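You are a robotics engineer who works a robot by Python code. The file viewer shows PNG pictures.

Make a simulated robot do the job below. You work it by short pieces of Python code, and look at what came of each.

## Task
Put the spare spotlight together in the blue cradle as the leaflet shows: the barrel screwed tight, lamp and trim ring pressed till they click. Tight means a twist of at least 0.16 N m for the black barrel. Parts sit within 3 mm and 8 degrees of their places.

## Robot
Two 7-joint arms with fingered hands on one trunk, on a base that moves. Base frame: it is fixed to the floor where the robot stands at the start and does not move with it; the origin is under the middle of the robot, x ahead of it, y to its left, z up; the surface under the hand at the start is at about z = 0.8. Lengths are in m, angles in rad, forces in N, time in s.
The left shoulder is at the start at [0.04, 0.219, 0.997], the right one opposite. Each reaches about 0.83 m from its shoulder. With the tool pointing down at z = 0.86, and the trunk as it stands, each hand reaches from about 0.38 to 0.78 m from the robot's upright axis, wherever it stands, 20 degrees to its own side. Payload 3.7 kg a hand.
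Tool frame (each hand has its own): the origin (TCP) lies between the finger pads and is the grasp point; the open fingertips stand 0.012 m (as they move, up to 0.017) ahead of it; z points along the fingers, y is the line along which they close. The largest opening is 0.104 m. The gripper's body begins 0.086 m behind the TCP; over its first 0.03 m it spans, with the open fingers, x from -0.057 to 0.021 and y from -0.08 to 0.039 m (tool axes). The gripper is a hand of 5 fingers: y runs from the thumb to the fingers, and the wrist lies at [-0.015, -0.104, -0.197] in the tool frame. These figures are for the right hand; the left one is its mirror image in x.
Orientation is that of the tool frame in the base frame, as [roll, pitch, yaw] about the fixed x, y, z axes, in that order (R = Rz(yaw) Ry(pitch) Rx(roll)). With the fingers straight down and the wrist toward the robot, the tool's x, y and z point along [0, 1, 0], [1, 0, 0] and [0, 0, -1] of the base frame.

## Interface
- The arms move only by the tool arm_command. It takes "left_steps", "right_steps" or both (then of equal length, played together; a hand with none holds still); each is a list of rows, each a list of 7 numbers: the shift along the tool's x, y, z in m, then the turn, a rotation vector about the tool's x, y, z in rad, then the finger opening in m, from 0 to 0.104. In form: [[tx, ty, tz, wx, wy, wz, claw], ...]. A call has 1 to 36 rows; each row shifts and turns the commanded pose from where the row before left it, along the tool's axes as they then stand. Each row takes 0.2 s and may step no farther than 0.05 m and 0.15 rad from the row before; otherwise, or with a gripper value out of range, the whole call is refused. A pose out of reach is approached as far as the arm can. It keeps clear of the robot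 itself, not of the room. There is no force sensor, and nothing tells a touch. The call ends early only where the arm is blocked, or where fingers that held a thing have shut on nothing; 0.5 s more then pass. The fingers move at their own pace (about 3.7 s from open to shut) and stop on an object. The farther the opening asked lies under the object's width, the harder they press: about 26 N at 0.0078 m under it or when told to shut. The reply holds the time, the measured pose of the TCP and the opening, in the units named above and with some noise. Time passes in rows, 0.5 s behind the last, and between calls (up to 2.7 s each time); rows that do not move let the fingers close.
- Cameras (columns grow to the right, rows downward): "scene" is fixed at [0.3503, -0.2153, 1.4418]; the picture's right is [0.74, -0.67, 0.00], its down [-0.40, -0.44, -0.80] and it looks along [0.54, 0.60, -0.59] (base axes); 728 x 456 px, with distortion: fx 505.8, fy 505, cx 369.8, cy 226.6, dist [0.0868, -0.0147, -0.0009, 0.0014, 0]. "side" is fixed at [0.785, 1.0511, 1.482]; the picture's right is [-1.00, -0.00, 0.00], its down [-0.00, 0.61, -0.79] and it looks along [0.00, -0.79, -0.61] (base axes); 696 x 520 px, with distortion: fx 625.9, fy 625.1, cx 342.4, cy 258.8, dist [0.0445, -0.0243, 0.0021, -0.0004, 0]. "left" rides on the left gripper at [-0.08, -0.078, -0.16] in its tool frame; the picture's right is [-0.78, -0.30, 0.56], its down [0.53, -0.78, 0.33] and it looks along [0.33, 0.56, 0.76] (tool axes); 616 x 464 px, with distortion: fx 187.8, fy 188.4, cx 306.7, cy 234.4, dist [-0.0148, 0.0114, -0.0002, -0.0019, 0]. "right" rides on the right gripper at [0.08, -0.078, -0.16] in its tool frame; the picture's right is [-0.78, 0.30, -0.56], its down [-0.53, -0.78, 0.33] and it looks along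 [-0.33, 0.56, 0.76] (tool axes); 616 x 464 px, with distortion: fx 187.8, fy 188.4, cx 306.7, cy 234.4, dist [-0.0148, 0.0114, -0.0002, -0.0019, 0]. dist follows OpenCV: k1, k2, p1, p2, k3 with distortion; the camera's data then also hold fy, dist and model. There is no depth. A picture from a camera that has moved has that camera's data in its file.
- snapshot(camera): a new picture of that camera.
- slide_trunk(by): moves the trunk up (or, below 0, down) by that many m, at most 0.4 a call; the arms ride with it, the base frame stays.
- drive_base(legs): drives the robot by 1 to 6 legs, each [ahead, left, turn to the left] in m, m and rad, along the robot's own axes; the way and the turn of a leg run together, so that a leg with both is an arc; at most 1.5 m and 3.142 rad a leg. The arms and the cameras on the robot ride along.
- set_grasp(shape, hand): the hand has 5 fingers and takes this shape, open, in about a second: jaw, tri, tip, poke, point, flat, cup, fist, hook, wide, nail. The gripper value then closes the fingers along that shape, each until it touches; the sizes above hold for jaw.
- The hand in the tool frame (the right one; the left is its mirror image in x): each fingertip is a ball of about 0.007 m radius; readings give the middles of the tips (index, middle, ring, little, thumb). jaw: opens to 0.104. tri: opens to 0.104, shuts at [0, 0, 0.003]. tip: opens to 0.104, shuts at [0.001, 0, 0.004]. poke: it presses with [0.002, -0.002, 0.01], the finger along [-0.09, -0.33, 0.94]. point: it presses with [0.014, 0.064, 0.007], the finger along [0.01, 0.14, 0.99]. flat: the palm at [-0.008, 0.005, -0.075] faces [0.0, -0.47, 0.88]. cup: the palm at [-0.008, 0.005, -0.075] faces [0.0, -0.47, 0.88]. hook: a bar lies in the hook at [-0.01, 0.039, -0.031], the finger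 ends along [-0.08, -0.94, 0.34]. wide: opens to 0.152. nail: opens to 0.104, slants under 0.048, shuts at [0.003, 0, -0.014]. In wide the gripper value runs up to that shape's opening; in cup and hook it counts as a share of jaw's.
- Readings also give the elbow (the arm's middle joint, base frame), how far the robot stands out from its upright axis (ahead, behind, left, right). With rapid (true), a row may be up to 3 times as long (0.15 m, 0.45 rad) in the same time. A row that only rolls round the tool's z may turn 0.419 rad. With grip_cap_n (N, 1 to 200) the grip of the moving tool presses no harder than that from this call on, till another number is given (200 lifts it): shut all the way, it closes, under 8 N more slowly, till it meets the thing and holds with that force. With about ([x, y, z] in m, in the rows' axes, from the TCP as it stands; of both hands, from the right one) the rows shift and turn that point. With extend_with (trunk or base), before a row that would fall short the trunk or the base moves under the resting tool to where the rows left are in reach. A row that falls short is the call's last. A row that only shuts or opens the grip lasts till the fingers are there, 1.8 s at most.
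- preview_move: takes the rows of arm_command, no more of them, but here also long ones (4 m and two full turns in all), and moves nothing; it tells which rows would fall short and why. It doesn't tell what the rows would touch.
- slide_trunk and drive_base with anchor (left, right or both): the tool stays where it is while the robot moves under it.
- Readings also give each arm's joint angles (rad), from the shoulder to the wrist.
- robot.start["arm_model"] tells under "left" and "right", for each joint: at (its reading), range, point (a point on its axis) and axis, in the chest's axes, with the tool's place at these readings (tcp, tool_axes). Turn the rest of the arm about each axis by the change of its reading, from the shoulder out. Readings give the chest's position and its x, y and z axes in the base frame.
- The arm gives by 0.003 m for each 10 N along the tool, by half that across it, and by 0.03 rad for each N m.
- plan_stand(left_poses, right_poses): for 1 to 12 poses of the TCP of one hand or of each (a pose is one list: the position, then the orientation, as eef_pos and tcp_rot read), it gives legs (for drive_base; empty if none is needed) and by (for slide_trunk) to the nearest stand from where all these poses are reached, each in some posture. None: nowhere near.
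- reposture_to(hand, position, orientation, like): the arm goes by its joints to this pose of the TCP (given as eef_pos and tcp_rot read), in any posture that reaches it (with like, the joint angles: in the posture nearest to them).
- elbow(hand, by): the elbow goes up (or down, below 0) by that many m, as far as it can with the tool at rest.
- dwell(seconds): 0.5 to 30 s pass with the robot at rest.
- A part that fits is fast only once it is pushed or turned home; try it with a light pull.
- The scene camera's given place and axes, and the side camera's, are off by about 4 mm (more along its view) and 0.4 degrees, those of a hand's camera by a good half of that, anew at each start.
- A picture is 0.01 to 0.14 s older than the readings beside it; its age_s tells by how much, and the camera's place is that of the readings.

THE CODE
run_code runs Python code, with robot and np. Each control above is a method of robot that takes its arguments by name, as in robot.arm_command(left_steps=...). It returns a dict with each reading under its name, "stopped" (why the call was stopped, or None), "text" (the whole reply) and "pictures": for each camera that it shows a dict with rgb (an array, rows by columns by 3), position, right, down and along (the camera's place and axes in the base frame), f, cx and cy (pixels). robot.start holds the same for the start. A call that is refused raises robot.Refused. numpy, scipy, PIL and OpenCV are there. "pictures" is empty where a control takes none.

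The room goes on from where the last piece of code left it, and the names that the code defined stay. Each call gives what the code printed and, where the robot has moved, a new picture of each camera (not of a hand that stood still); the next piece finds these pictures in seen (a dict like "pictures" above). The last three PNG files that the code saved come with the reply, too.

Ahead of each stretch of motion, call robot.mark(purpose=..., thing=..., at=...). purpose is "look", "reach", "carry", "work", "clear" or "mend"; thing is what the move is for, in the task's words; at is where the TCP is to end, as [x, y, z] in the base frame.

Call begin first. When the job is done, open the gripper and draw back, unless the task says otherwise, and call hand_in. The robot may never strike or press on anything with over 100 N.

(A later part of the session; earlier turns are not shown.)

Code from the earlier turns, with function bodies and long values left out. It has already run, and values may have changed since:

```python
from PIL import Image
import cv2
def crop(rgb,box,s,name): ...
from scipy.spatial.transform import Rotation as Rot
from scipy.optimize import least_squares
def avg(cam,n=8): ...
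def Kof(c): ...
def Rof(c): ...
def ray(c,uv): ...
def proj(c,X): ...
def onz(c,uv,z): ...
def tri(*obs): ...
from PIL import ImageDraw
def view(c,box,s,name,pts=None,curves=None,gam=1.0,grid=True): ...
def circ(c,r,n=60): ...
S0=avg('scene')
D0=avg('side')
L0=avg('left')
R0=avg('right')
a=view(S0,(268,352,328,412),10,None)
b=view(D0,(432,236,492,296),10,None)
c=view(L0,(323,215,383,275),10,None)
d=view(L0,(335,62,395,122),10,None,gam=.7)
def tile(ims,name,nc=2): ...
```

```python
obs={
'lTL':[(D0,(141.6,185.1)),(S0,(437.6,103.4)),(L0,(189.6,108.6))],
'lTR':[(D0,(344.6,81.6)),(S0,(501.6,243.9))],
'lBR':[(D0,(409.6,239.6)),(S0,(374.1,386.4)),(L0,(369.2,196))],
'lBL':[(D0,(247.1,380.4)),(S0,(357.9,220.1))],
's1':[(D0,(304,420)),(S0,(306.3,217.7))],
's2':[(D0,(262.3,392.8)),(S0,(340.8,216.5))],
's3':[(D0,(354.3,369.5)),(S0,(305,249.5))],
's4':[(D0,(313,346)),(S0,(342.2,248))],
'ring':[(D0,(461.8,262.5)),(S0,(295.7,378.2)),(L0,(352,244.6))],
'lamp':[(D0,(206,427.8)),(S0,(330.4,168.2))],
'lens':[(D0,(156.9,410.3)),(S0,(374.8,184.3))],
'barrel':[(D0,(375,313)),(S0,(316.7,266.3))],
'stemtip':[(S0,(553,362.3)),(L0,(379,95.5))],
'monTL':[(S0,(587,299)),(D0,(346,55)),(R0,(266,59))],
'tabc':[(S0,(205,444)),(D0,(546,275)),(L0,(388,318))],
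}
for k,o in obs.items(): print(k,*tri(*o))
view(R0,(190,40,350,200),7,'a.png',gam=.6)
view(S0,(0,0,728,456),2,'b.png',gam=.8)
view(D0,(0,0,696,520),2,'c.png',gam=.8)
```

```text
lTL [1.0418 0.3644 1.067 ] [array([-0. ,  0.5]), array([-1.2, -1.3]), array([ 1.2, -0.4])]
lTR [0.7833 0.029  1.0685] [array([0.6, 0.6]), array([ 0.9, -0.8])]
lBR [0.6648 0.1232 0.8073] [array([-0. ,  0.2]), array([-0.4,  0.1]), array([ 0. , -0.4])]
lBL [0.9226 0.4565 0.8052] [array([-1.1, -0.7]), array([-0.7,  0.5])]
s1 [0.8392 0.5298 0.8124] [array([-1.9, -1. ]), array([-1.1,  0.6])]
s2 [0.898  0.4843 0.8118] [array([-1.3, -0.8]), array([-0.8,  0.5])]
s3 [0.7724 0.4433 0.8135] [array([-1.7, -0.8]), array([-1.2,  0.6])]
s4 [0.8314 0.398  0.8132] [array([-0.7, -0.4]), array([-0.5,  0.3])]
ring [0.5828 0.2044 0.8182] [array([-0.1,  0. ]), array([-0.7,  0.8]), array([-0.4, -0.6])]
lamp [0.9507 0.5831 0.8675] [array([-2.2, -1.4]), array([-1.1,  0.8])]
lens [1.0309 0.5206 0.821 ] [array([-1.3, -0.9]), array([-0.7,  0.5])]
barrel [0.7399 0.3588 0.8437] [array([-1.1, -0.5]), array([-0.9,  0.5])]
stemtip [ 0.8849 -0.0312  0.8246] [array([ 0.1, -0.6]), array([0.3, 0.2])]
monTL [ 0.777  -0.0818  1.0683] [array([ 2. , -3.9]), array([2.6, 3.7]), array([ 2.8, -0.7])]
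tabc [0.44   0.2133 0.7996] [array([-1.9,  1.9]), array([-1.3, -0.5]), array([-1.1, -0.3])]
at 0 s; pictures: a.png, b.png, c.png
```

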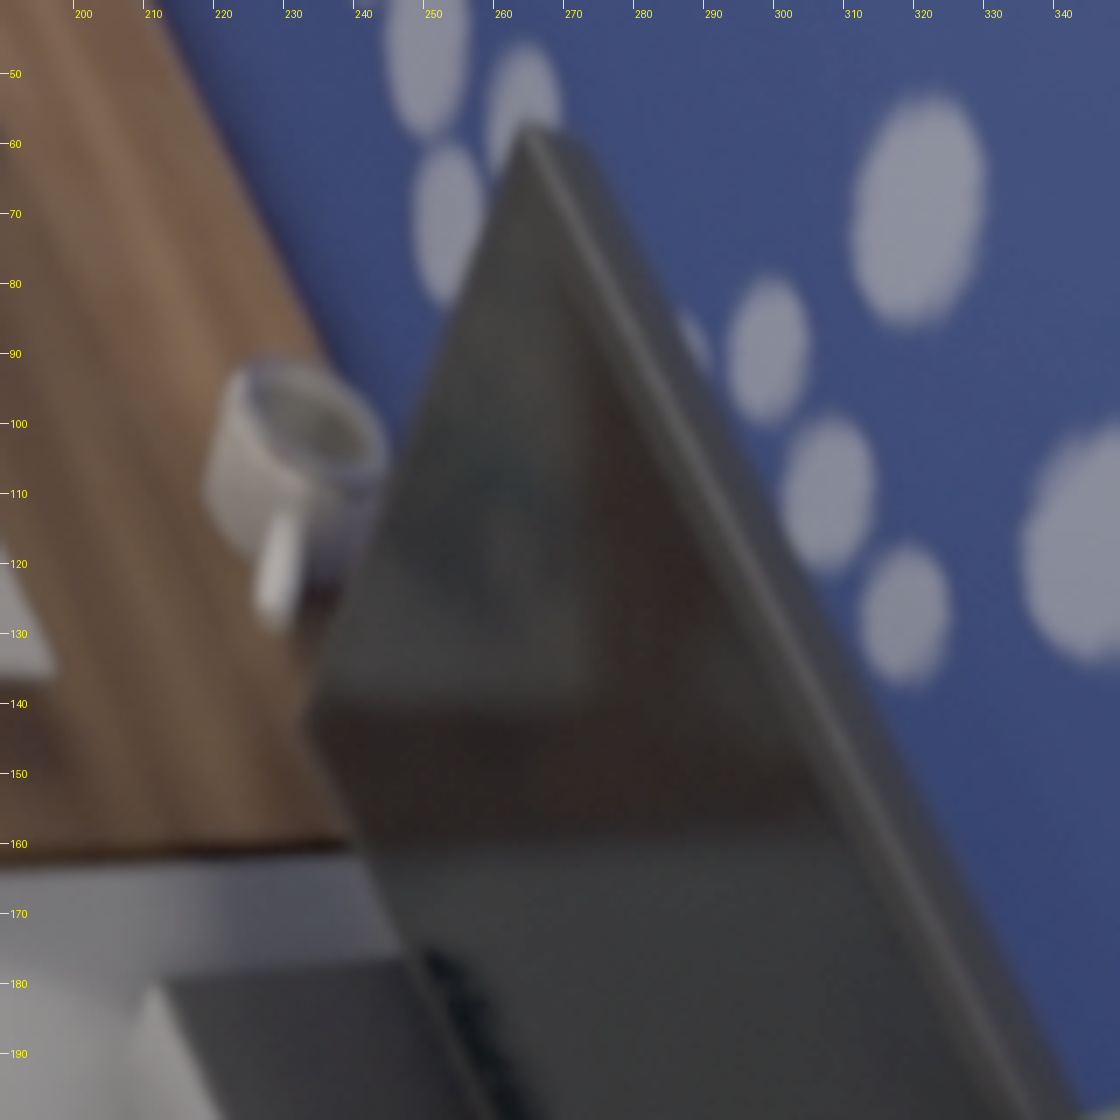

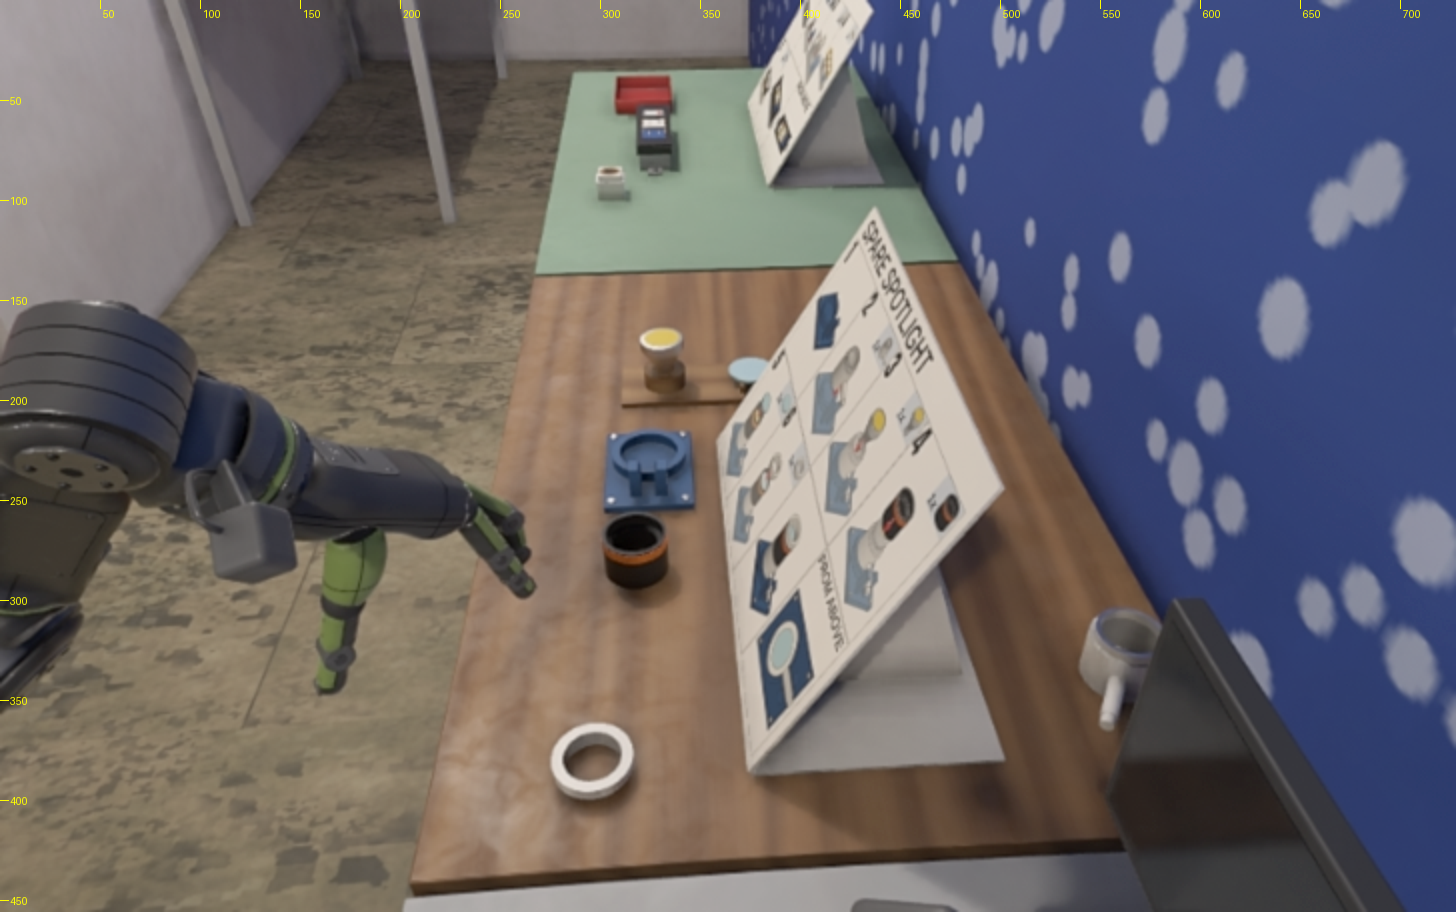

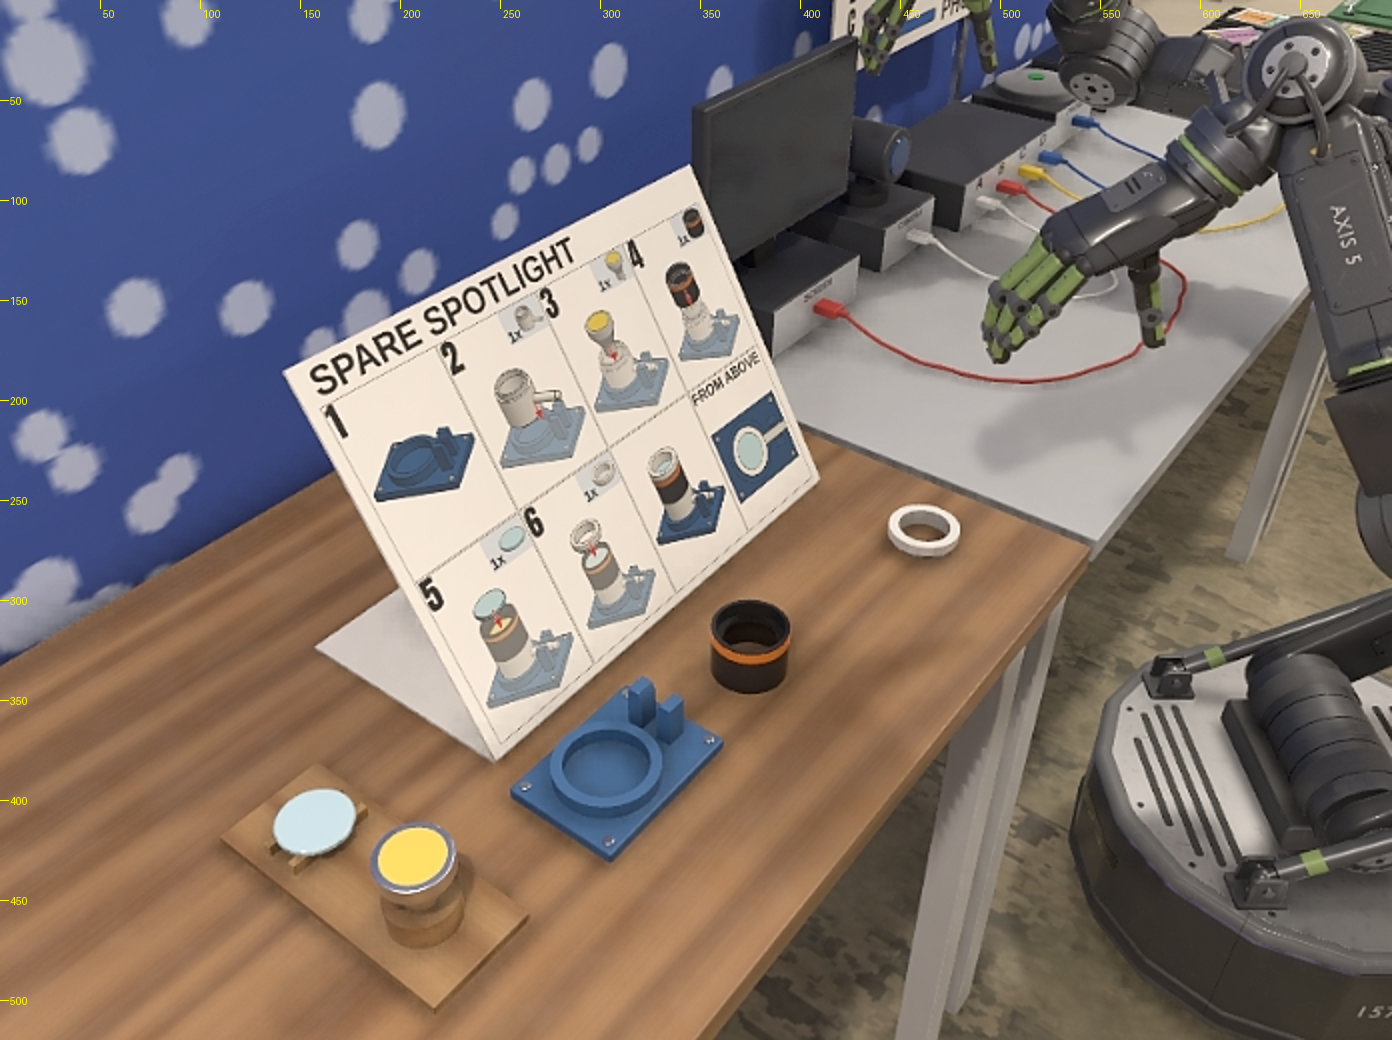

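```python
view(S0,(360,220,728,456),4,'a.png',gam=.6)
view(R0,(0,0,380,300),4,'b.png',gam=.55)
view(L0,(280,0,616,240),4,'c.png',gam=.55)
```

```text
at 0 s; pictures: a.png, b.png, c.png
```

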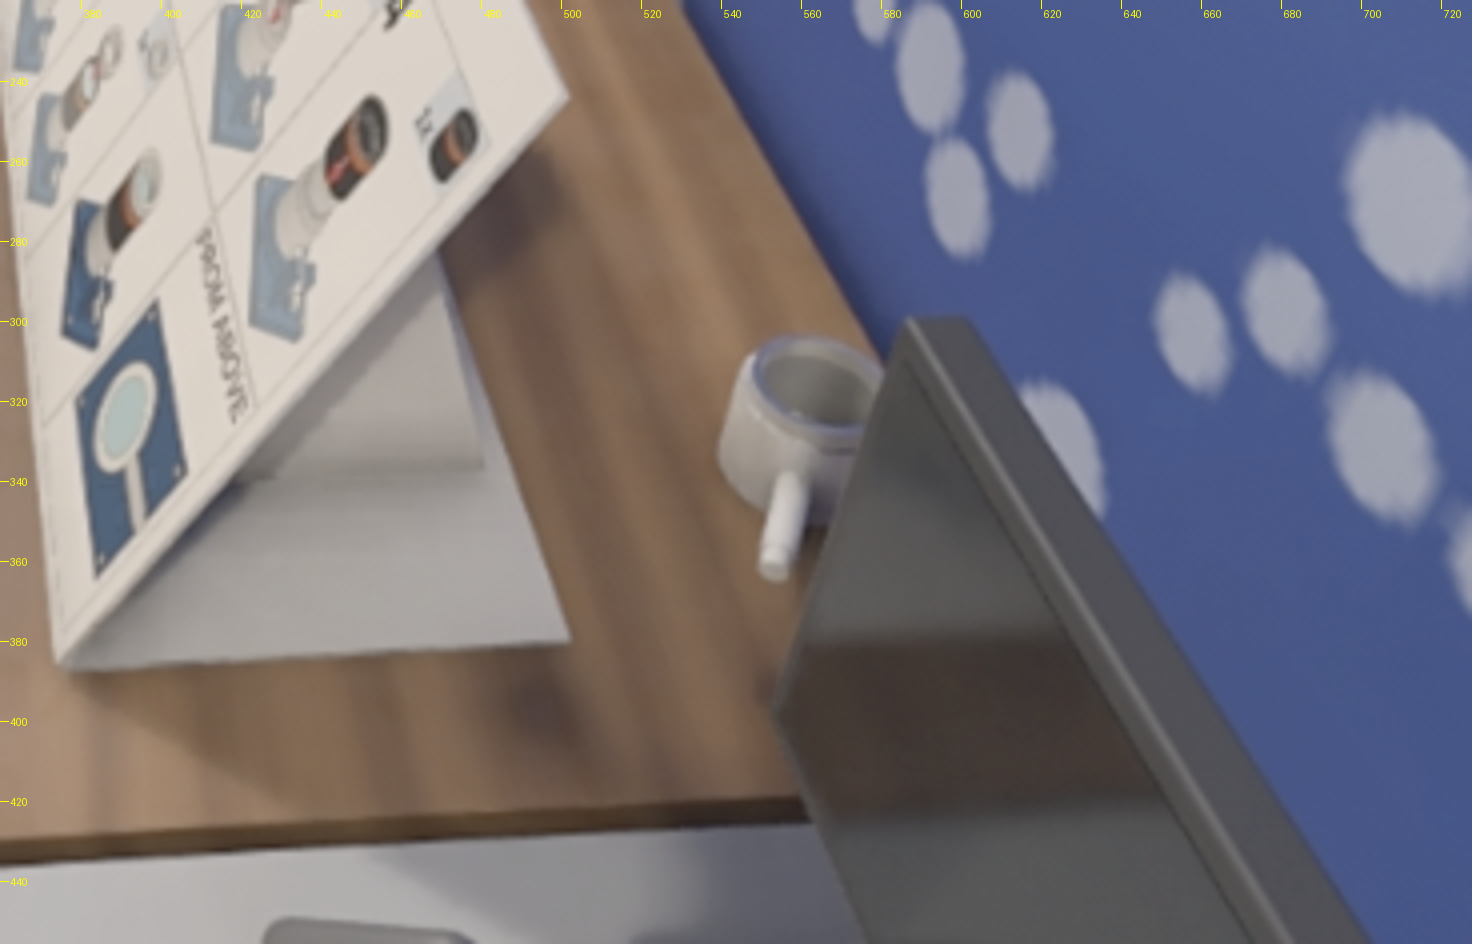

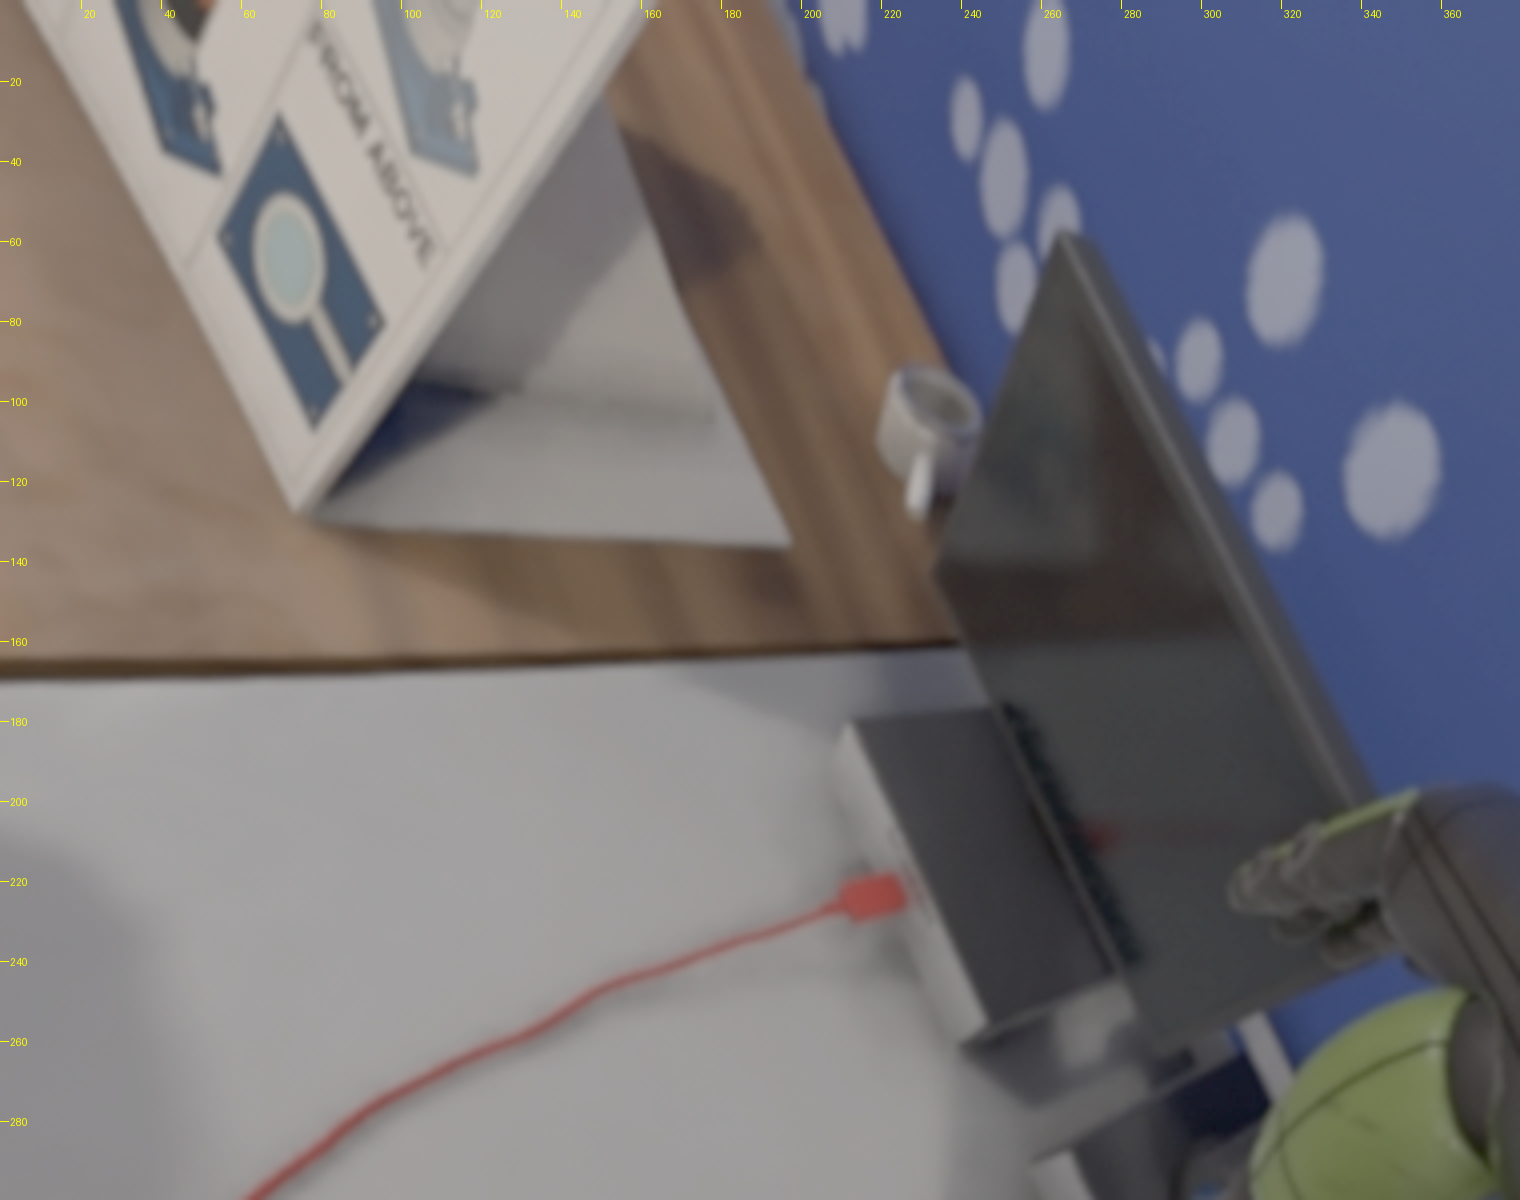

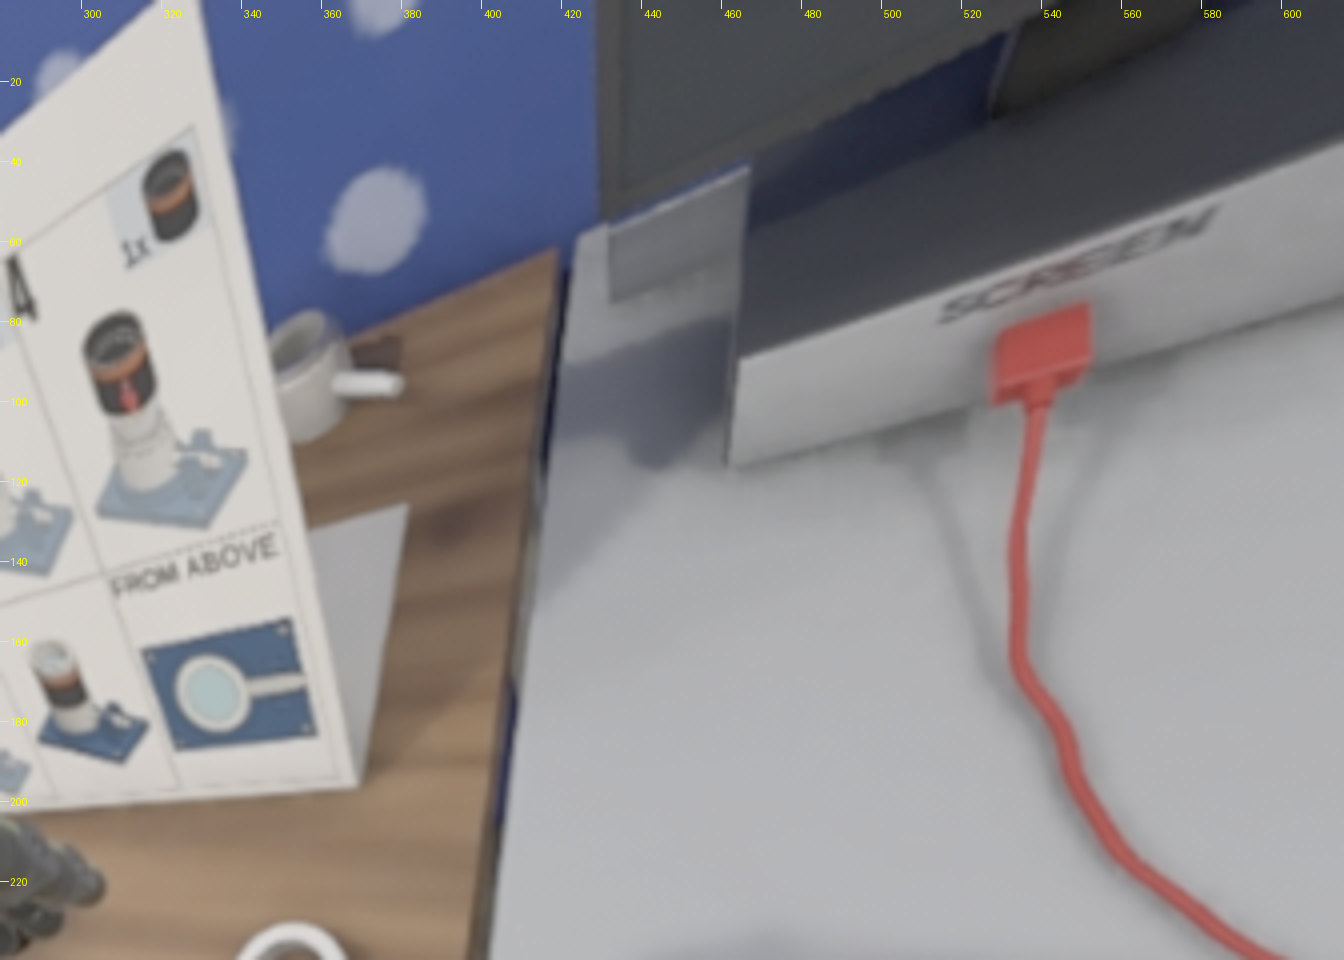

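```python
st=robot.start
def TR(r,h): return np.array(r[h+'_eef_pos']),Rot.from_euler('xyz',r[h+'_tcp_rot']).as_matrix()
def tips(r,h):
    p,R=TR(r,h); return p+np.array(r[h+'_fingertips'])@R.T
AM=st['arm_model']
def rodr(a,t):
    K=np.array([[0,-a[2],a[1]],[a[2],0,-a[0]],[-a[1],a[0],0]]); return np.eye(3)+np.sin(t)*K+(1-np.cos(t))*K@K
AMn={h:{k:np.array(v,float) for k,v in AM[h].items()} for h in AM}
for h in AMn: AMn[h]['axis']/=np.linalg.norm(AMn[h]['axis'],axis=1)[:,None]
def fk(h,q,cp=np.zeros(3),cR=np.eye(3)):
    m=AMn[h];R=cR.copy();t=np.array(cp,float);pts=[];axs=[];Ts=[]
    for i in range(7):
        p=m['point'][i];a=m['axis'][i]
        pts.append(R@p+t);axs.append(R@a)
        Ri=rodr(a,q[i]-m['at'][i]); t=t+R@(p-Ri@p); R=R@Ri; Ts.append((R,t))
    return R@m['tcp']+t,R@m['tool_axes'].T,np.array(pts),np.array(axs),Ts
def chest(r): return np.array(r['chest position']),np.array(r['chest axes']).T
for h in ['left','right']:
    o=fk(h,st[h+'_joint angles'],*chest(st)); print(o[0],o[2])
    o=fk(h,np.zeros(7)); print('zero',o[0],o[1],o[2],o[3],sep='\n')
oL=fk('left',st['left_joint angles'],*chest(st))
view(S0,(0,130,300,370),4,'a.png',pts=proj(S0,np.r_[tips(st,'left'),oL[2][3:],[L0['position']]]),gam=.6)
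view(D0,(420,0,696,280),5,'b.png',pts=proj(D0,np.r_[tips(st,'left'),tips(st,'right'),oL[2][3:],[L0['position']]]),gam=.7)
```

```text
[0.4905 0.2188 1.0057] [[0.0401 0.152  0.9961]
 [0.0401 0.2205 0.9961]
 [0.1135 0.2806 0.9892]
 [0.2942 0.4112 0.9877]
 [0.3354 0.3609 1.0582]
 [0.386  0.2339 1.2028]
 [0.4192 0.2338 1.1589]]
zero
[ 0.0044  0.2041 -0.8296]
[[-0.      0.7997 -0.6003]
 [ 1.     -0.0001 -0.0001]
 [-0.0001 -0.6003 -0.7997]]
[[ 0.0381  0.1506  0.0007]
 [ 0.0381  0.2191  0.0007]
 [ 0.0382  0.2191 -0.0944]
 [ 0.0586  0.2192 -0.3165]
 [ 0.0388  0.2191 -0.4102]
 [ 0.0392  0.2191 -0.6092]
 [ 0.0395  0.2191 -0.6643]]
[[ 0.     -1.      0.    ]
 [ 1.      0.      0.0019]
 [-0.0019  0.      1.    ]
 [ 0.     -1.     -0.    ]
 [-0.0018  0.      1.    ]
 [ 0.     -1.      0.    ]
 [-0.0018  0.      1.    ]]
[ 0.5338 -0.2449  1.0569] [[ 0.0401 -0.1492  0.9961]
 [ 0.0401 -0.2177  0.9961]
 [ 0.1186 -0.2715  0.9981]
 [ 0.3083 -0.3869  1.019 ]
 [ 0.358  -0.3542  1.094 ]
 [ 0.4294 -0.2599  1.2543]
 [ 0.4625 -0.2599  1.2103]]
zero
[ 0.0045 -0.2041 -0.8299]
[[ 0.0001  0.7997 -0.6004]
 [ 1.     -0.      0.0002]
 [ 0.0002 -0.6004 -0.7997]]
[[ 0.0381 -0.1506  0.0007]
 [ 0.0381 -0.2191  0.0007]
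 [ 0.0382 -0.2192 -0.0945]
 [ 0.0587 -0.2192 -0.3165]
 [ 0.0389 -0.2192 -0.4102]
 [ 0.0394 -0.2192 -0.6094]
 [ 0.0395 -0.2192 -0.6645]]
[[ 0.     -1.      0.    ]
 [-1.      0.     -0.0019]
 [ 0.0019 -0.     -1.    ]
 [ 0.     -1.      0.    ]
 [ 0.0018 -0.     -1.    ]
 [-0.     -1.     -0.0001]
 [ 0.0019  0.0001 -1.    ]]
at 0 s; pictures: a.png, b.png
```

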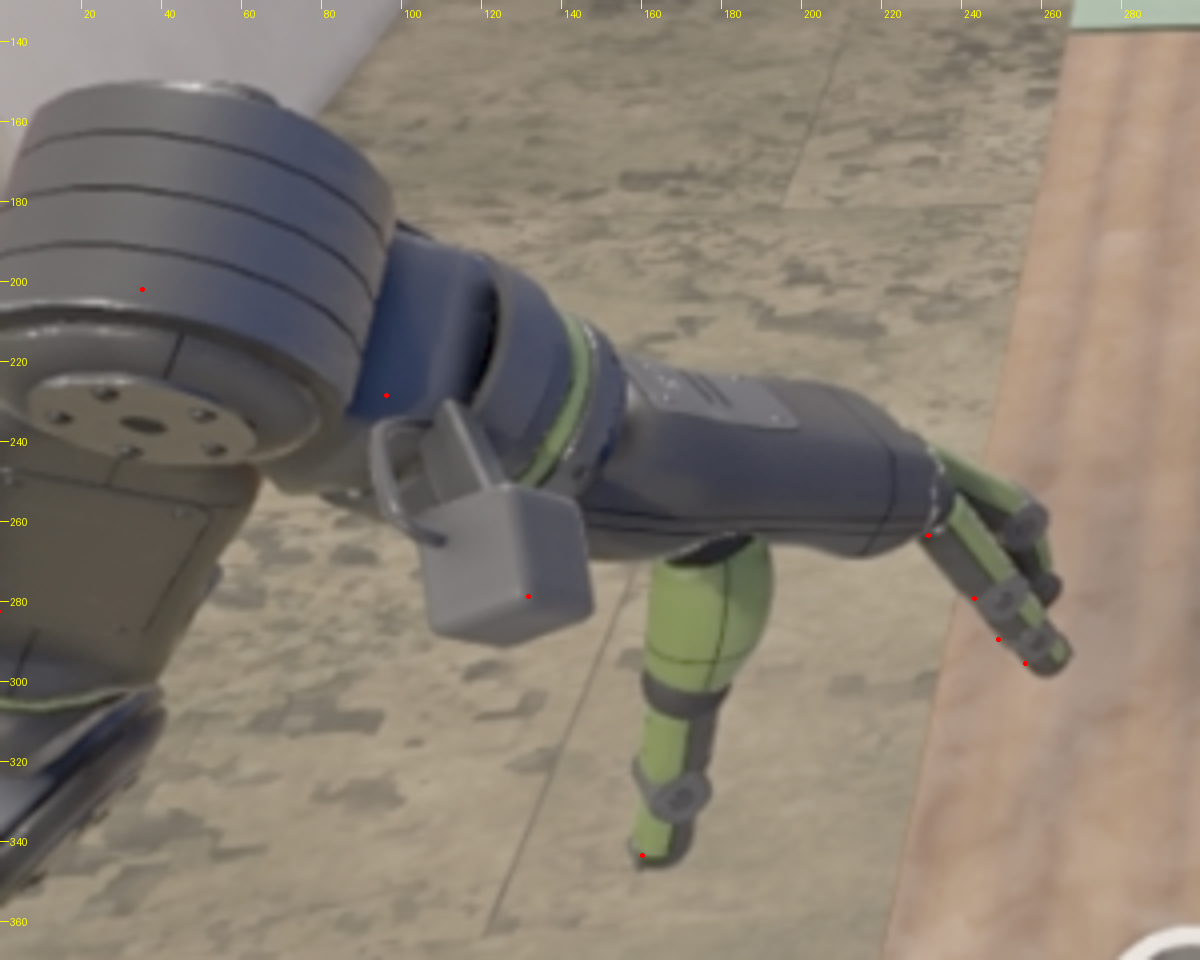

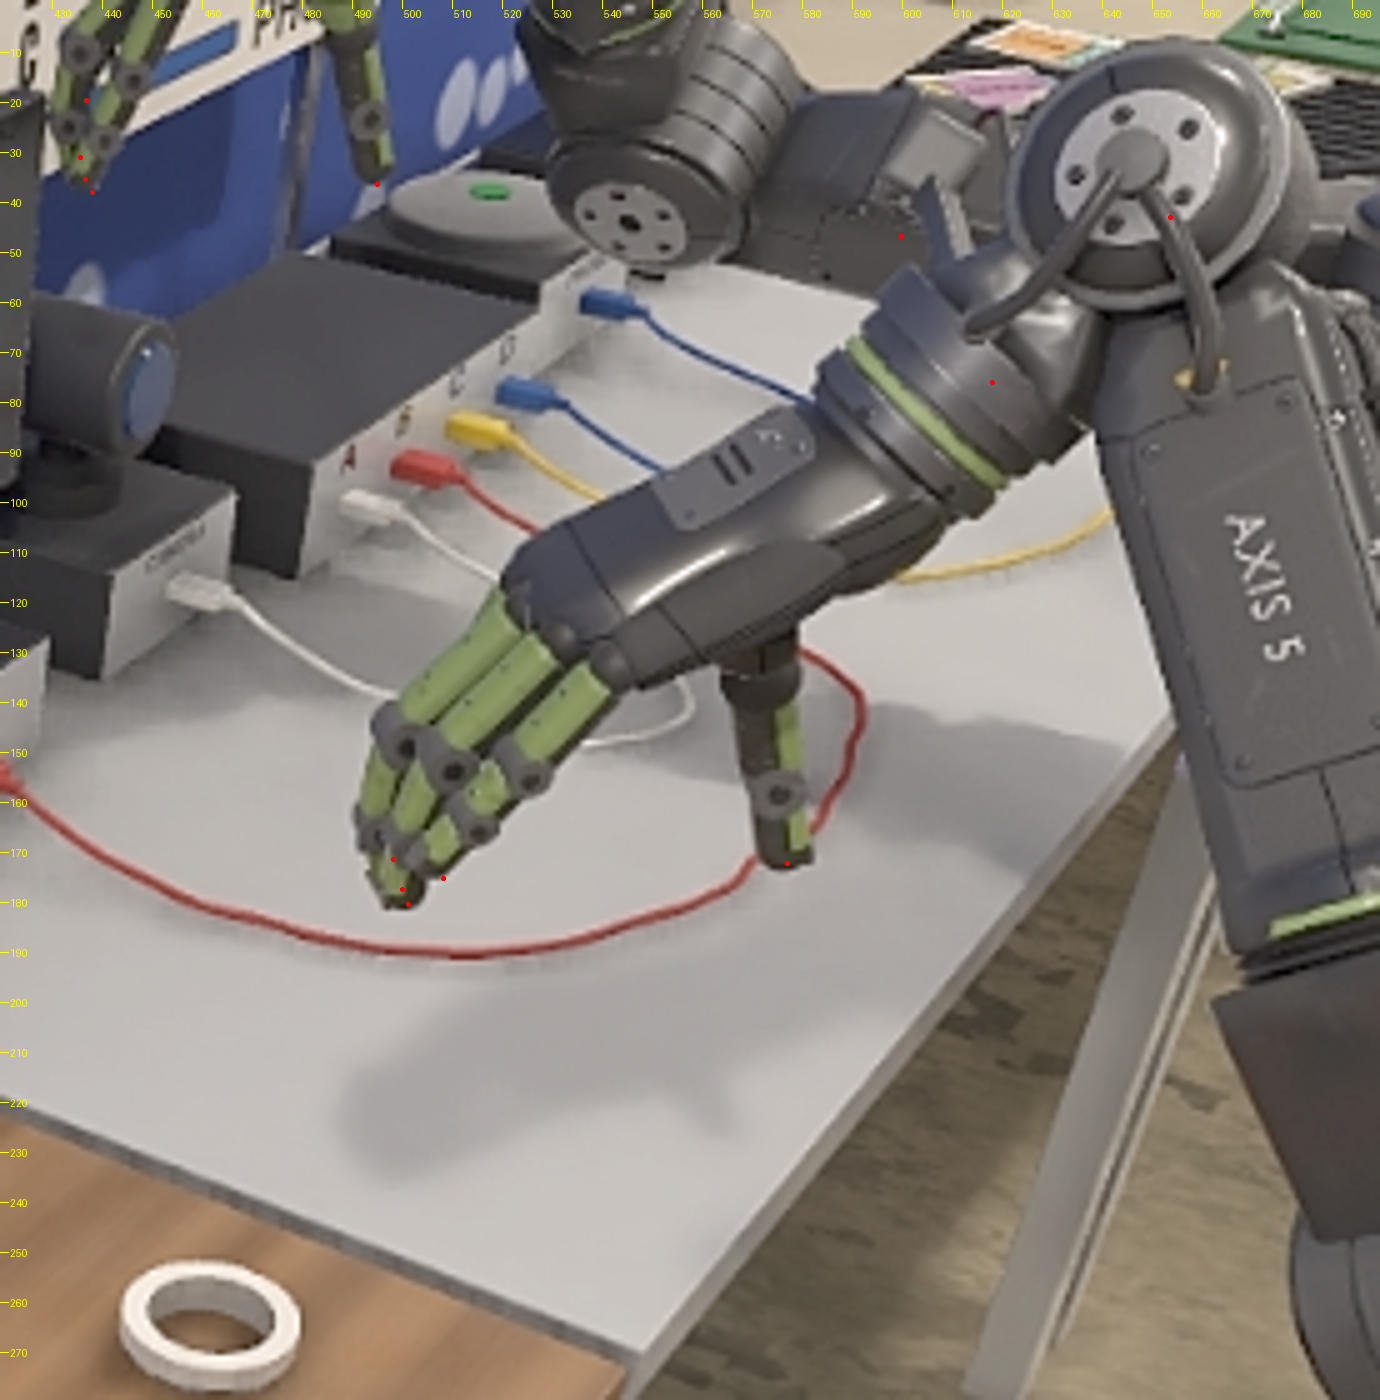

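```python
TH=np.radians(-37.6); U=np.array([np.cos(TH),np.sin(TH),0]);V=np.array([-np.sin(TH),np.cos(TH),0]);Z=np.array([0,0,1.])
TB=np.array([U,V,Z]) # base->table
def tb(p): return np.asarray(p)@TB.T
def bt(p): return np.asarray(p)@TB
print(tb(tri((S0,(657.5,303)),(R0,(299.5,89.5)))[0]),tb(tri((S0,(681,297.7)),(D0,(0,0)))[0]) if 0 else '')
print('table back corner',tb(onz(L0,(418.5,61.5),0.8)),tb(onz(S0,(560,274),0.8)))
def wallmap(c,uw,res=0.002,v0=-0.4,v1=2.0,z0=0.75,z1=1.5):
    vv,zz=np.meshgrid(np.arange(v1,v0,-res),np.arange(z1,z0,-res))
    X=bt(np.c_[np.full(vv.size,uw),vv.ravel(),zz.ravel()])
    Y=(X-c['position'])@Rof(c).T
    ok=(Y[:,2]>0.05)&(np.abs(Y[:,0]/Y[:,2])<c['cx']/c['f']*1.2)&(np.abs(Y[:,1]/Y[:,2])<c['cy']/c['f']*1.2)
    p=proj(c,X);p[~ok]=-10
    return cv2.remap(c['rgb'],p[:,0].reshape(vv.shape).astype('f'),p[:,1].reshape(vv.shape).astype('f'),cv2.INTER_CUBIC)
tile([Image.fromarray(wallmap(c,0.84)) for c in (S0,D0,L0,R0)],'a.png',1)
```

```text
[0.7636 0.4303 1.0269] 
table back corner [0.8192 0.4419 0.8   ] [0.8209 0.7303 0.8   ]
at 0 s; pictures: a.png
```

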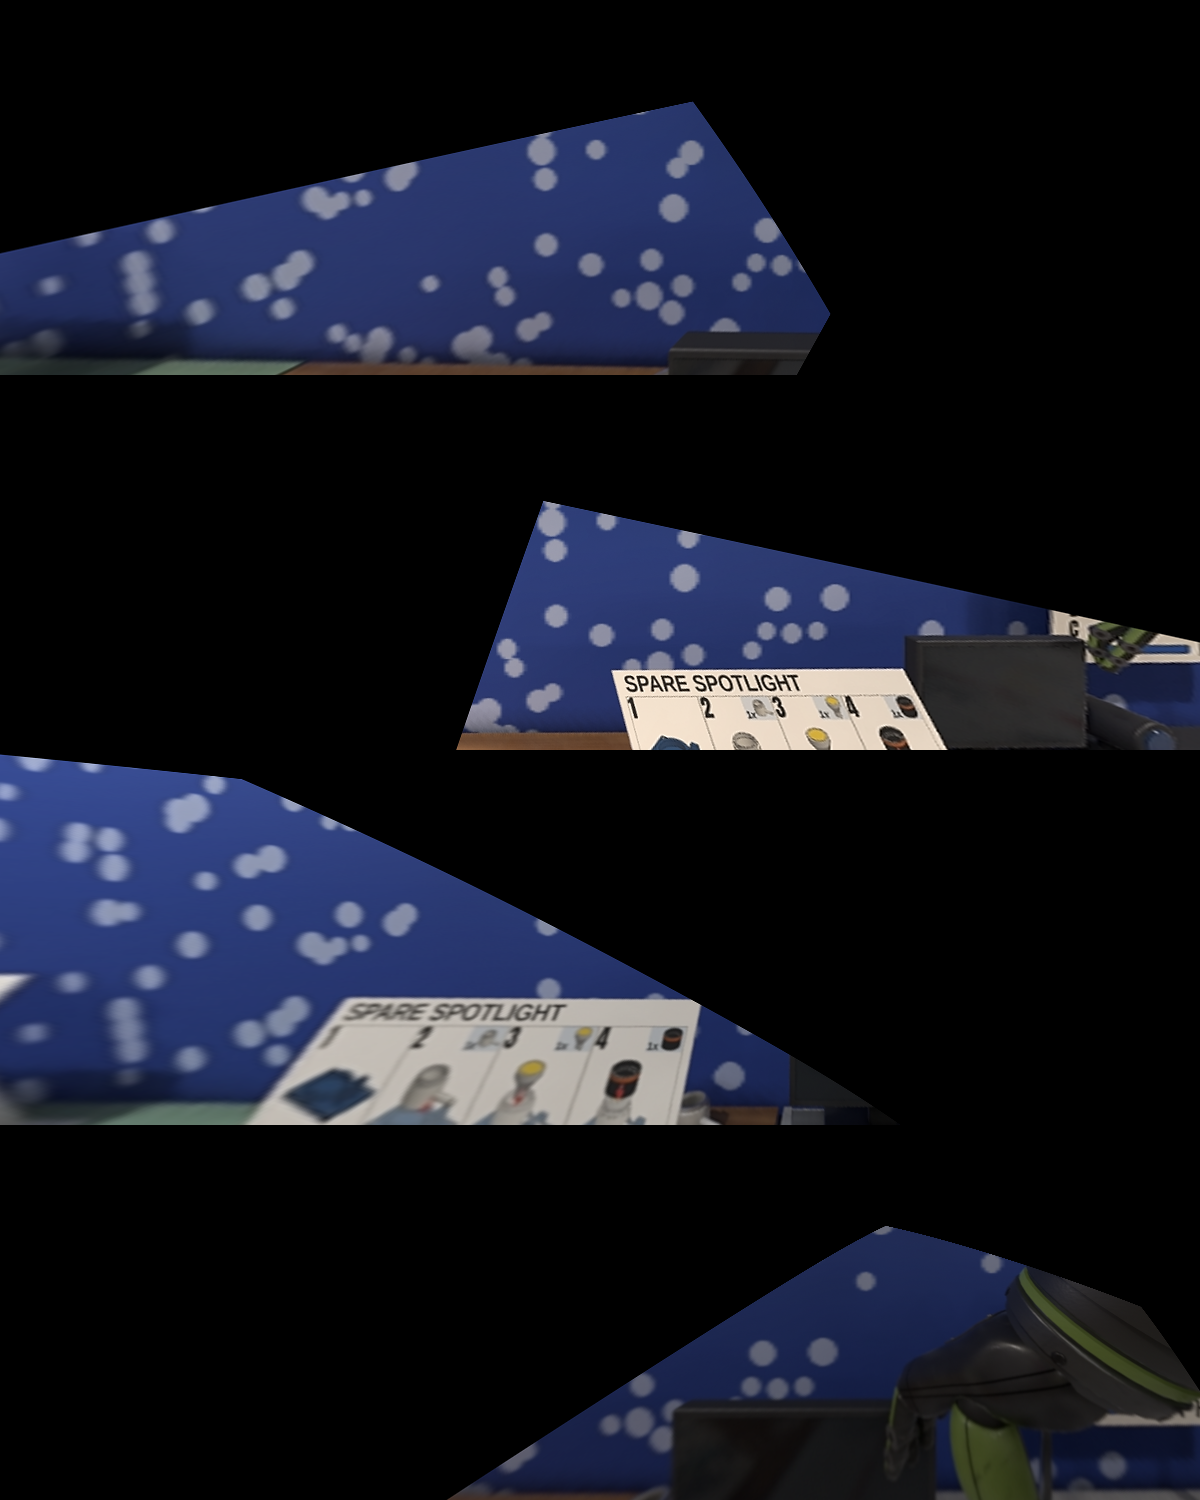

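```python
from scipy import ndimage as ndi
def walldots(c,uw=0.85):
    res=0.001
    m=wallmap(c,uw,res,0.2,1.7,0.8,1.35).astype(float)
    r=ndi.gaussian_filter(m[...,0],1.5); blue=(m[...,2]>1.6*m[...,0])&(m[...,2]>50)
    lab,n=ndi.label((r>72)); out=[]
    for i,s in enumerate(ndi.find_objects(lab)):
        k=lab==i+1; A=k.sum()
        if A<500 or A>3500: continue
        ring=ndi.binary_dilation(k,iterations=7)&~ndi.binary_dilation(k,iterations=4)
        if blue[ring].mean()<0.9: continue
        y,x=np.nonzero(k); ev=np.linalg.eigvalsh(np.cov(x,y))
        if ev[1]/ev[0]>1.6: continue
        X=bt([uw,1.7-x.mean()*res,1.35-y.mean()*res]); out.append((X,proj(c,X)))
    return out
CAM0={'S':S0,'D':D0,'L':L0,'R':R0}
wd={k:walldots(c) for k,c in CAM0.items()}
groups=[]
for k,l in wd.items():
    for X,p in l:
        for g in groups:
            if np.linalg.norm(g['X']-X)<0.025: g['o'].append((k,p));break
        else: groups.append({'X':X,'o':[(k,p)]})
OB={}
for i,g in enumerate(groups):
    if len(g['o'])>1:
        OB['w%d'%i]=g['o']; X,e=tri(*[(CAM0[k],p) for k,p in g['o']]); print(i,[k for k,p in g['o']],tb(X),e)
inv={id(c):k for k,c in CAM0.items()}
for k,o in obs.items():
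    if k in('monTL','tabc'): continue
    OB[k]=[(inv[id(c)],np.array(p)) for c,p in o]
OB['lBR'].append(('R',np.array((73.3,128.3))))
OB['stemtip'].append(('R',np.array((228.5,127.5))))
OB['monTL']=[('S',np.array((586.5,298.6))),('R',np.array((264.5,57)))]
OB['monBL']=[('S',np.array((552.5,399))),('R',np.array((233,142))),('L',np.array((431,56.5)))]
OB['foot']=[('S',np.array((502,380))),('R',np.array((198,136.5))),('L',np.array((381.7,125.5)))]
OB['boxT']=[('R',np.array((212,179.7))),('L',np.array((464.5,89.3)))]
for k in ['monTL','monBL','foot','boxT','stemtip','lBR']:
    X,e=tri(*[(CAM0[c],p) for c,p in OB[k]]); print(k,tb(X),e)
```

```text
6 ['S', 'D', 'R'] [0.8439 0.5012 0.964 ] [array([-5.9, -0.6]), array([-3.6, -6.4]), array([-2.2,  4.7])]
13 ['S', 'L'] [0.8358 1.4317 0.8897] [array([-0.9, -1.6]), array([1.1, 0.1])]
14 ['S', 'L'] [0.8373 1.6044 0.8813] [array([-1. , -1.7]), array([ 1.2, -0. ])]
24 ['D', 'R'] [0.8538 0.4016 0.973 ] [array([0.6, 1.3]), array([ 1. , -0.7])]
monTL [0.6585 0.4052 1.0692] [array([-2.3, -1. ]), array([1.5, 1.5])]
monBL [0.656  0.4024 0.9051] [array([-2.4, -1.6]), array([0.9, 2.4]), array([-1. , -1.2])]
foot [0.6388 0.5017 0.8079] [array([-2.2, -0.7]), array([1.6, 0.2]), array([0.3, 0.2])]
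boxT [0.6006 0.3526 0.8659] [array([ 0. , -0.1]), array([0.1, 0.1])]
stemtip [0.7141 0.5134 0.8289] [array([-3. , -1.3]), array([0.2, 0.3]), array([1.8, 0.6])]
lBR [0.4492 0.5033 0.8088] [array([ 1.1, -0. ]), array([-2. , -0.5]), array([-0.4,  0.2]), array([4.9, 0.8])]
at 0 s; pictures: none, as the robot has not moved
```

```python
def walldots(c,uw=0.85):
    res=0.001
    m=wallmap(c,uw,res,0.2,1.7,0.8,1.35).astype(float)
    r=ndi.gaussian_filter(m[...,0],1.5)/(ndi.gaussian_filter(m[...,2],1.5)+1); blue=(r<0.6)&(m[...,2]>40)
    lab,n=ndi.label((r>0.66)); out=[]
    for i,s in enumerate(ndi.find_objects(lab)):
        k=lab==i+1; A=k.sum()
        if A<400 or A>3500: continue
        ring=ndi.binary_dilation(k,iterations=6)&~ndi.binary_dilation(k,iterations=4)
        if blue[ring].mean()<0.9: continue
        y,x=np.nonzero(k); ev=np.linalg.eigvalsh(np.cov(x,y))
        if ev[1]/ev[0]>1.6: continue
        X=bt([uw,1.7-x.mean()*res,1.35-y.mean()*res]); out.append((X,proj(c,X)))
    return out
wd={k:walldots(c) for k,c in CAM0.items()}
groups=[]
for k,l in wd.items():
    for X,p in l:
        for g in groups:
            if np.linalg.norm(g['X']-X)<0.03: g['o'].append((k,p));break
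        else: groups.append({'X':X,'o':[(k,p)]})
OB={k:v for k,v in OB.items() if k[0]!='w'}
for i,g in enumerate(groups):
    if len(g['o'])>1: OB['w%d'%i]=g['o']
def adj(c,d):
    c=dict(c); M=Rof(c); c['position']=c['position']+d[:3]@M; M=Rot.from_rotvec(d[3:]).as_matrix().T@M
    c['right'],c['down'],c['along']=M; return c
keys=list(OB); X0=np.array([tri(*[(CAM0[c],p) for c,p in OB[k]])[0] for k in keys])
ck='SDLR'
def resid(x,det=False):
    cs={k:adj(CAM0[k],x[6*i:6*i+6]) for i,k in enumerate(ck)}; X=x[26:].reshape(-1,3); r=[];dd={}
    for i,k in enumerate(ck):
        s=1 if k in 'SD' else .6
        r+=list(x[6*i:6*i+6]/(s*np.array([.003,.003,.005,.005,.005,.005])))
    for k,Xk in zip(keys,X):
        e=[proj(cs[c],Xk)-p for c,p in OB[k]]; dd[k]=(Xk,e); r+=list(np.ravel(e)/0.4)
        if k[0]=='w': t=tb(Xk); r.append((t[0]-x[24]-x[25]*(t[1]-.8))/0.0005)
    zs=[dd[k][0][2] for k in('s1','s2','s3','s4')]; r+=list((zs-np.mean(zs))/.0003)
    r.append((dd['lTL'][0][2]-dd['lTR'][0][2])/.0007); r.append((dd['lBL'][0][2]-dd['lBR'][0][2])/.0007)
    return (cs,dd) if det else np.array(r)
sol=least_squares(resid,np.r_[np.zeros(24),.85,0,X0.ravel()],loss='soft_l1',x_scale=0.003,max_nfev=30)
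cs,dd=resid(sol.x,True)
print(sol.x[:24].reshape(4,6),sol.x[24:26])
for k in keys: print(k,[c for c,p in OB[k]],tb(dd[k][0]),np.round(np.ravel(dd[k][1]),1))
```

```text
[[ 0.0005 -0.0006 -0.0058  0.0005 -0.0078 -0.0089]
 [-0.0006 -0.0005  0.0035 -0.0017  0.0035 -0.    ]
 [-0.001   0.0008 -0.0004 -0.0023  0.0004 -0.0015]
 [-0.0001  0.0002  0.0032 -0.0005  0.0037  0.0023]] [ 0.8287 -0.0583]
lTL ['D', 'S', 'L'] [0.5968 0.9244 1.0685] [ 0.   0.   0.  -0.2  0.  -0. ]
lTR ['D', 'S'] [0.5992 0.5027 1.0686] [-0.1 -0.  -0.1  0.1]
lBR ['D', 'S', 'L', 'R'] [0.4485 0.503  0.8075] [-0.2 -0.2 -0.2 -0.3  0.3  0.1 -0.   0.1]
lBL ['D', 'S'] [0.4458 0.9245 0.8078] [-0.   0.1  0.   0.1]
s1 ['D', 'S'] [0.3354 0.9314 0.8149] [ 0.   0.   0.1 -0. ]
s2 ['D', 'S'] [0.4093 0.9315 0.8148] [ 0.1 -0.   0.  -0.1]
s3 ['D', 'S'] [0.3359 0.8222 0.8149] [-0.1 -0.  -0.2  0.1]
s4 ['D', 'S'] [0.4104 0.8227 0.8149] [ 0.2  0.2  0.4 -0.1]
ring ['D', 'S', 'L'] [0.334  0.5171 0.8179] [ 0.1 -0.   0.2 -0.  -0.1  0.2]
lamp ['D', 'S'] [0.3896 1.0416 0.8711] [-0.1 -0.1 -0.2  0.1]
lens ['D', 'S'] [0.4909 1.0409 0.8251] [-0.  -0.  -0.1  0. ]
barrel ['D', 'S'] [0.3623 0.7359 0.8446] [-0. -0. -0.  0.]
stemtip ['S', 'L', 'R'] [0.7176 0.5165 0.8256] [-0.2  0.1  0.1  0.1  0.8 -0.2]
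monTL ['S', 'R'] [0.6634 0.4113 1.0645] [ 0.2  0.1 -0.2 -0.1]
monBL ['S', 'R', 'L'] [0.6591 0.4043 0.9013] [-0.1  0.1 -0.1  1.9 -1.3 -0.4]
foot ['S', 'R', 'L'] [0.6409 0.5043 0.8049] [ 0.   0.1  0.  -0.6  0.1  0.1]
boxT ['R', 'L'] [0.6051 0.3535 0.8615] [ 0. -0.  0.  0.]
w6 ['S', 'D', 'R'] [0.846  0.4998 0.9699] [  0.   -0.   -6.3 -11.2  -1.1   1.8]
w7 ['S', 'D'] [0.8492 0.4499 0.9622] [ 0.2 -0.3  1.8  7.3]
w11 ['S', 'R'] [0.8342 0.7049 0.9135] [-0.1 -0.1  0.2  0.1]
w12 ['S', 'R'] [0.8314 0.7552 0.9118] [-0.1  0.2  0.2 -0.2]
w23 ['D', 'R'] [0.8523 0.398  0.9716] [ 0.2  0.1  0.1 -0.2]
at 0 s; pictures: none, as the robot has not moved
```

```python
def walldots(c,uw=0.85):
    res=0.001
    m=wallmap(c,uw,res,0.2,1.7,0.8,1.35).astype(float)
    g=ndi.gaussian_filter(m[...,0],1.5)
    bg=ndi.minimum_filter(np.where(m.sum(2)>30,g,255),size=71)
    r=g-bg; valid=(m.sum(2)>60)&(m[...,2]>m[...,0]*1.05)
    lab,n=ndi.label((r>45)); out=[]
    for i,s in enumerate(ndi.find_objects(lab)):
        k=lab==i+1; A=k.sum()
        if A<500 or A>3500: continue
        ring=ndi.binary_dilation(k,iterations=5)
        if valid[ring].mean()<0.99: continue
        y,x=np.nonzero(k); ev=np.linalg.eigvalsh(np.cov(x,y))
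        if ev[1]/ev[0]>1.5: continue
        X=bt([uw,1.7-x.mean()*res,1.35-y.mean()*res]); out.append((X,proj(c,X)))
    return out
wd={k:walldots(c,0.832) for k,c in CAM0.items()}
for k in wd: print(k,[tuple(np.round(tb(X)[1:],3).tolist()) for X,p in wd[k]])
```

```text
S [(0.795, 1.207), (0.894, 1.148), (0.642, 1.091), (0.892, 1.019), (0.686, 0.99), (0.804, 0.98), (0.48, 0.984), (0.43, 0.979), (0.509, 0.946), (0.625, 0.939), (1.12, 0.943), (0.691, 0.919), (0.744, 0.915), (1.41, 0.894), (1.573, 0.887), (0.646, 0.886), (1.688, 0.857)]
D [(0.896, 1.153), (0.638, 1.098), (0.34, 1.06), (0.454, 1.057), (0.892, 1.023), (0.683, 0.996), (0.476, 0.993), (0.376, 0.994), (0.426, 0.989), (0.802, 0.985), (0.504, 0.955), (0.621, 0.946)]
L [(1.573, 1.238), (1.29, 1.172), (1.471, 1.165), (1.599, 1.112), (1.268, 1.115), (1.68, 1.047), (1.432, 0.894), (1.604, 0.886), (0.54, 0.853)]
R [(0.267, 1.189), (0.351, 1.051), (0.468, 1.048), (0.388, 0.983), (0.491, 0.983), (0.439, 0.978), (0.71, 0.913), (0.767, 0.909), (0.665, 0.88)]
at 0 s; pictures: none, as the robot has not moved
```

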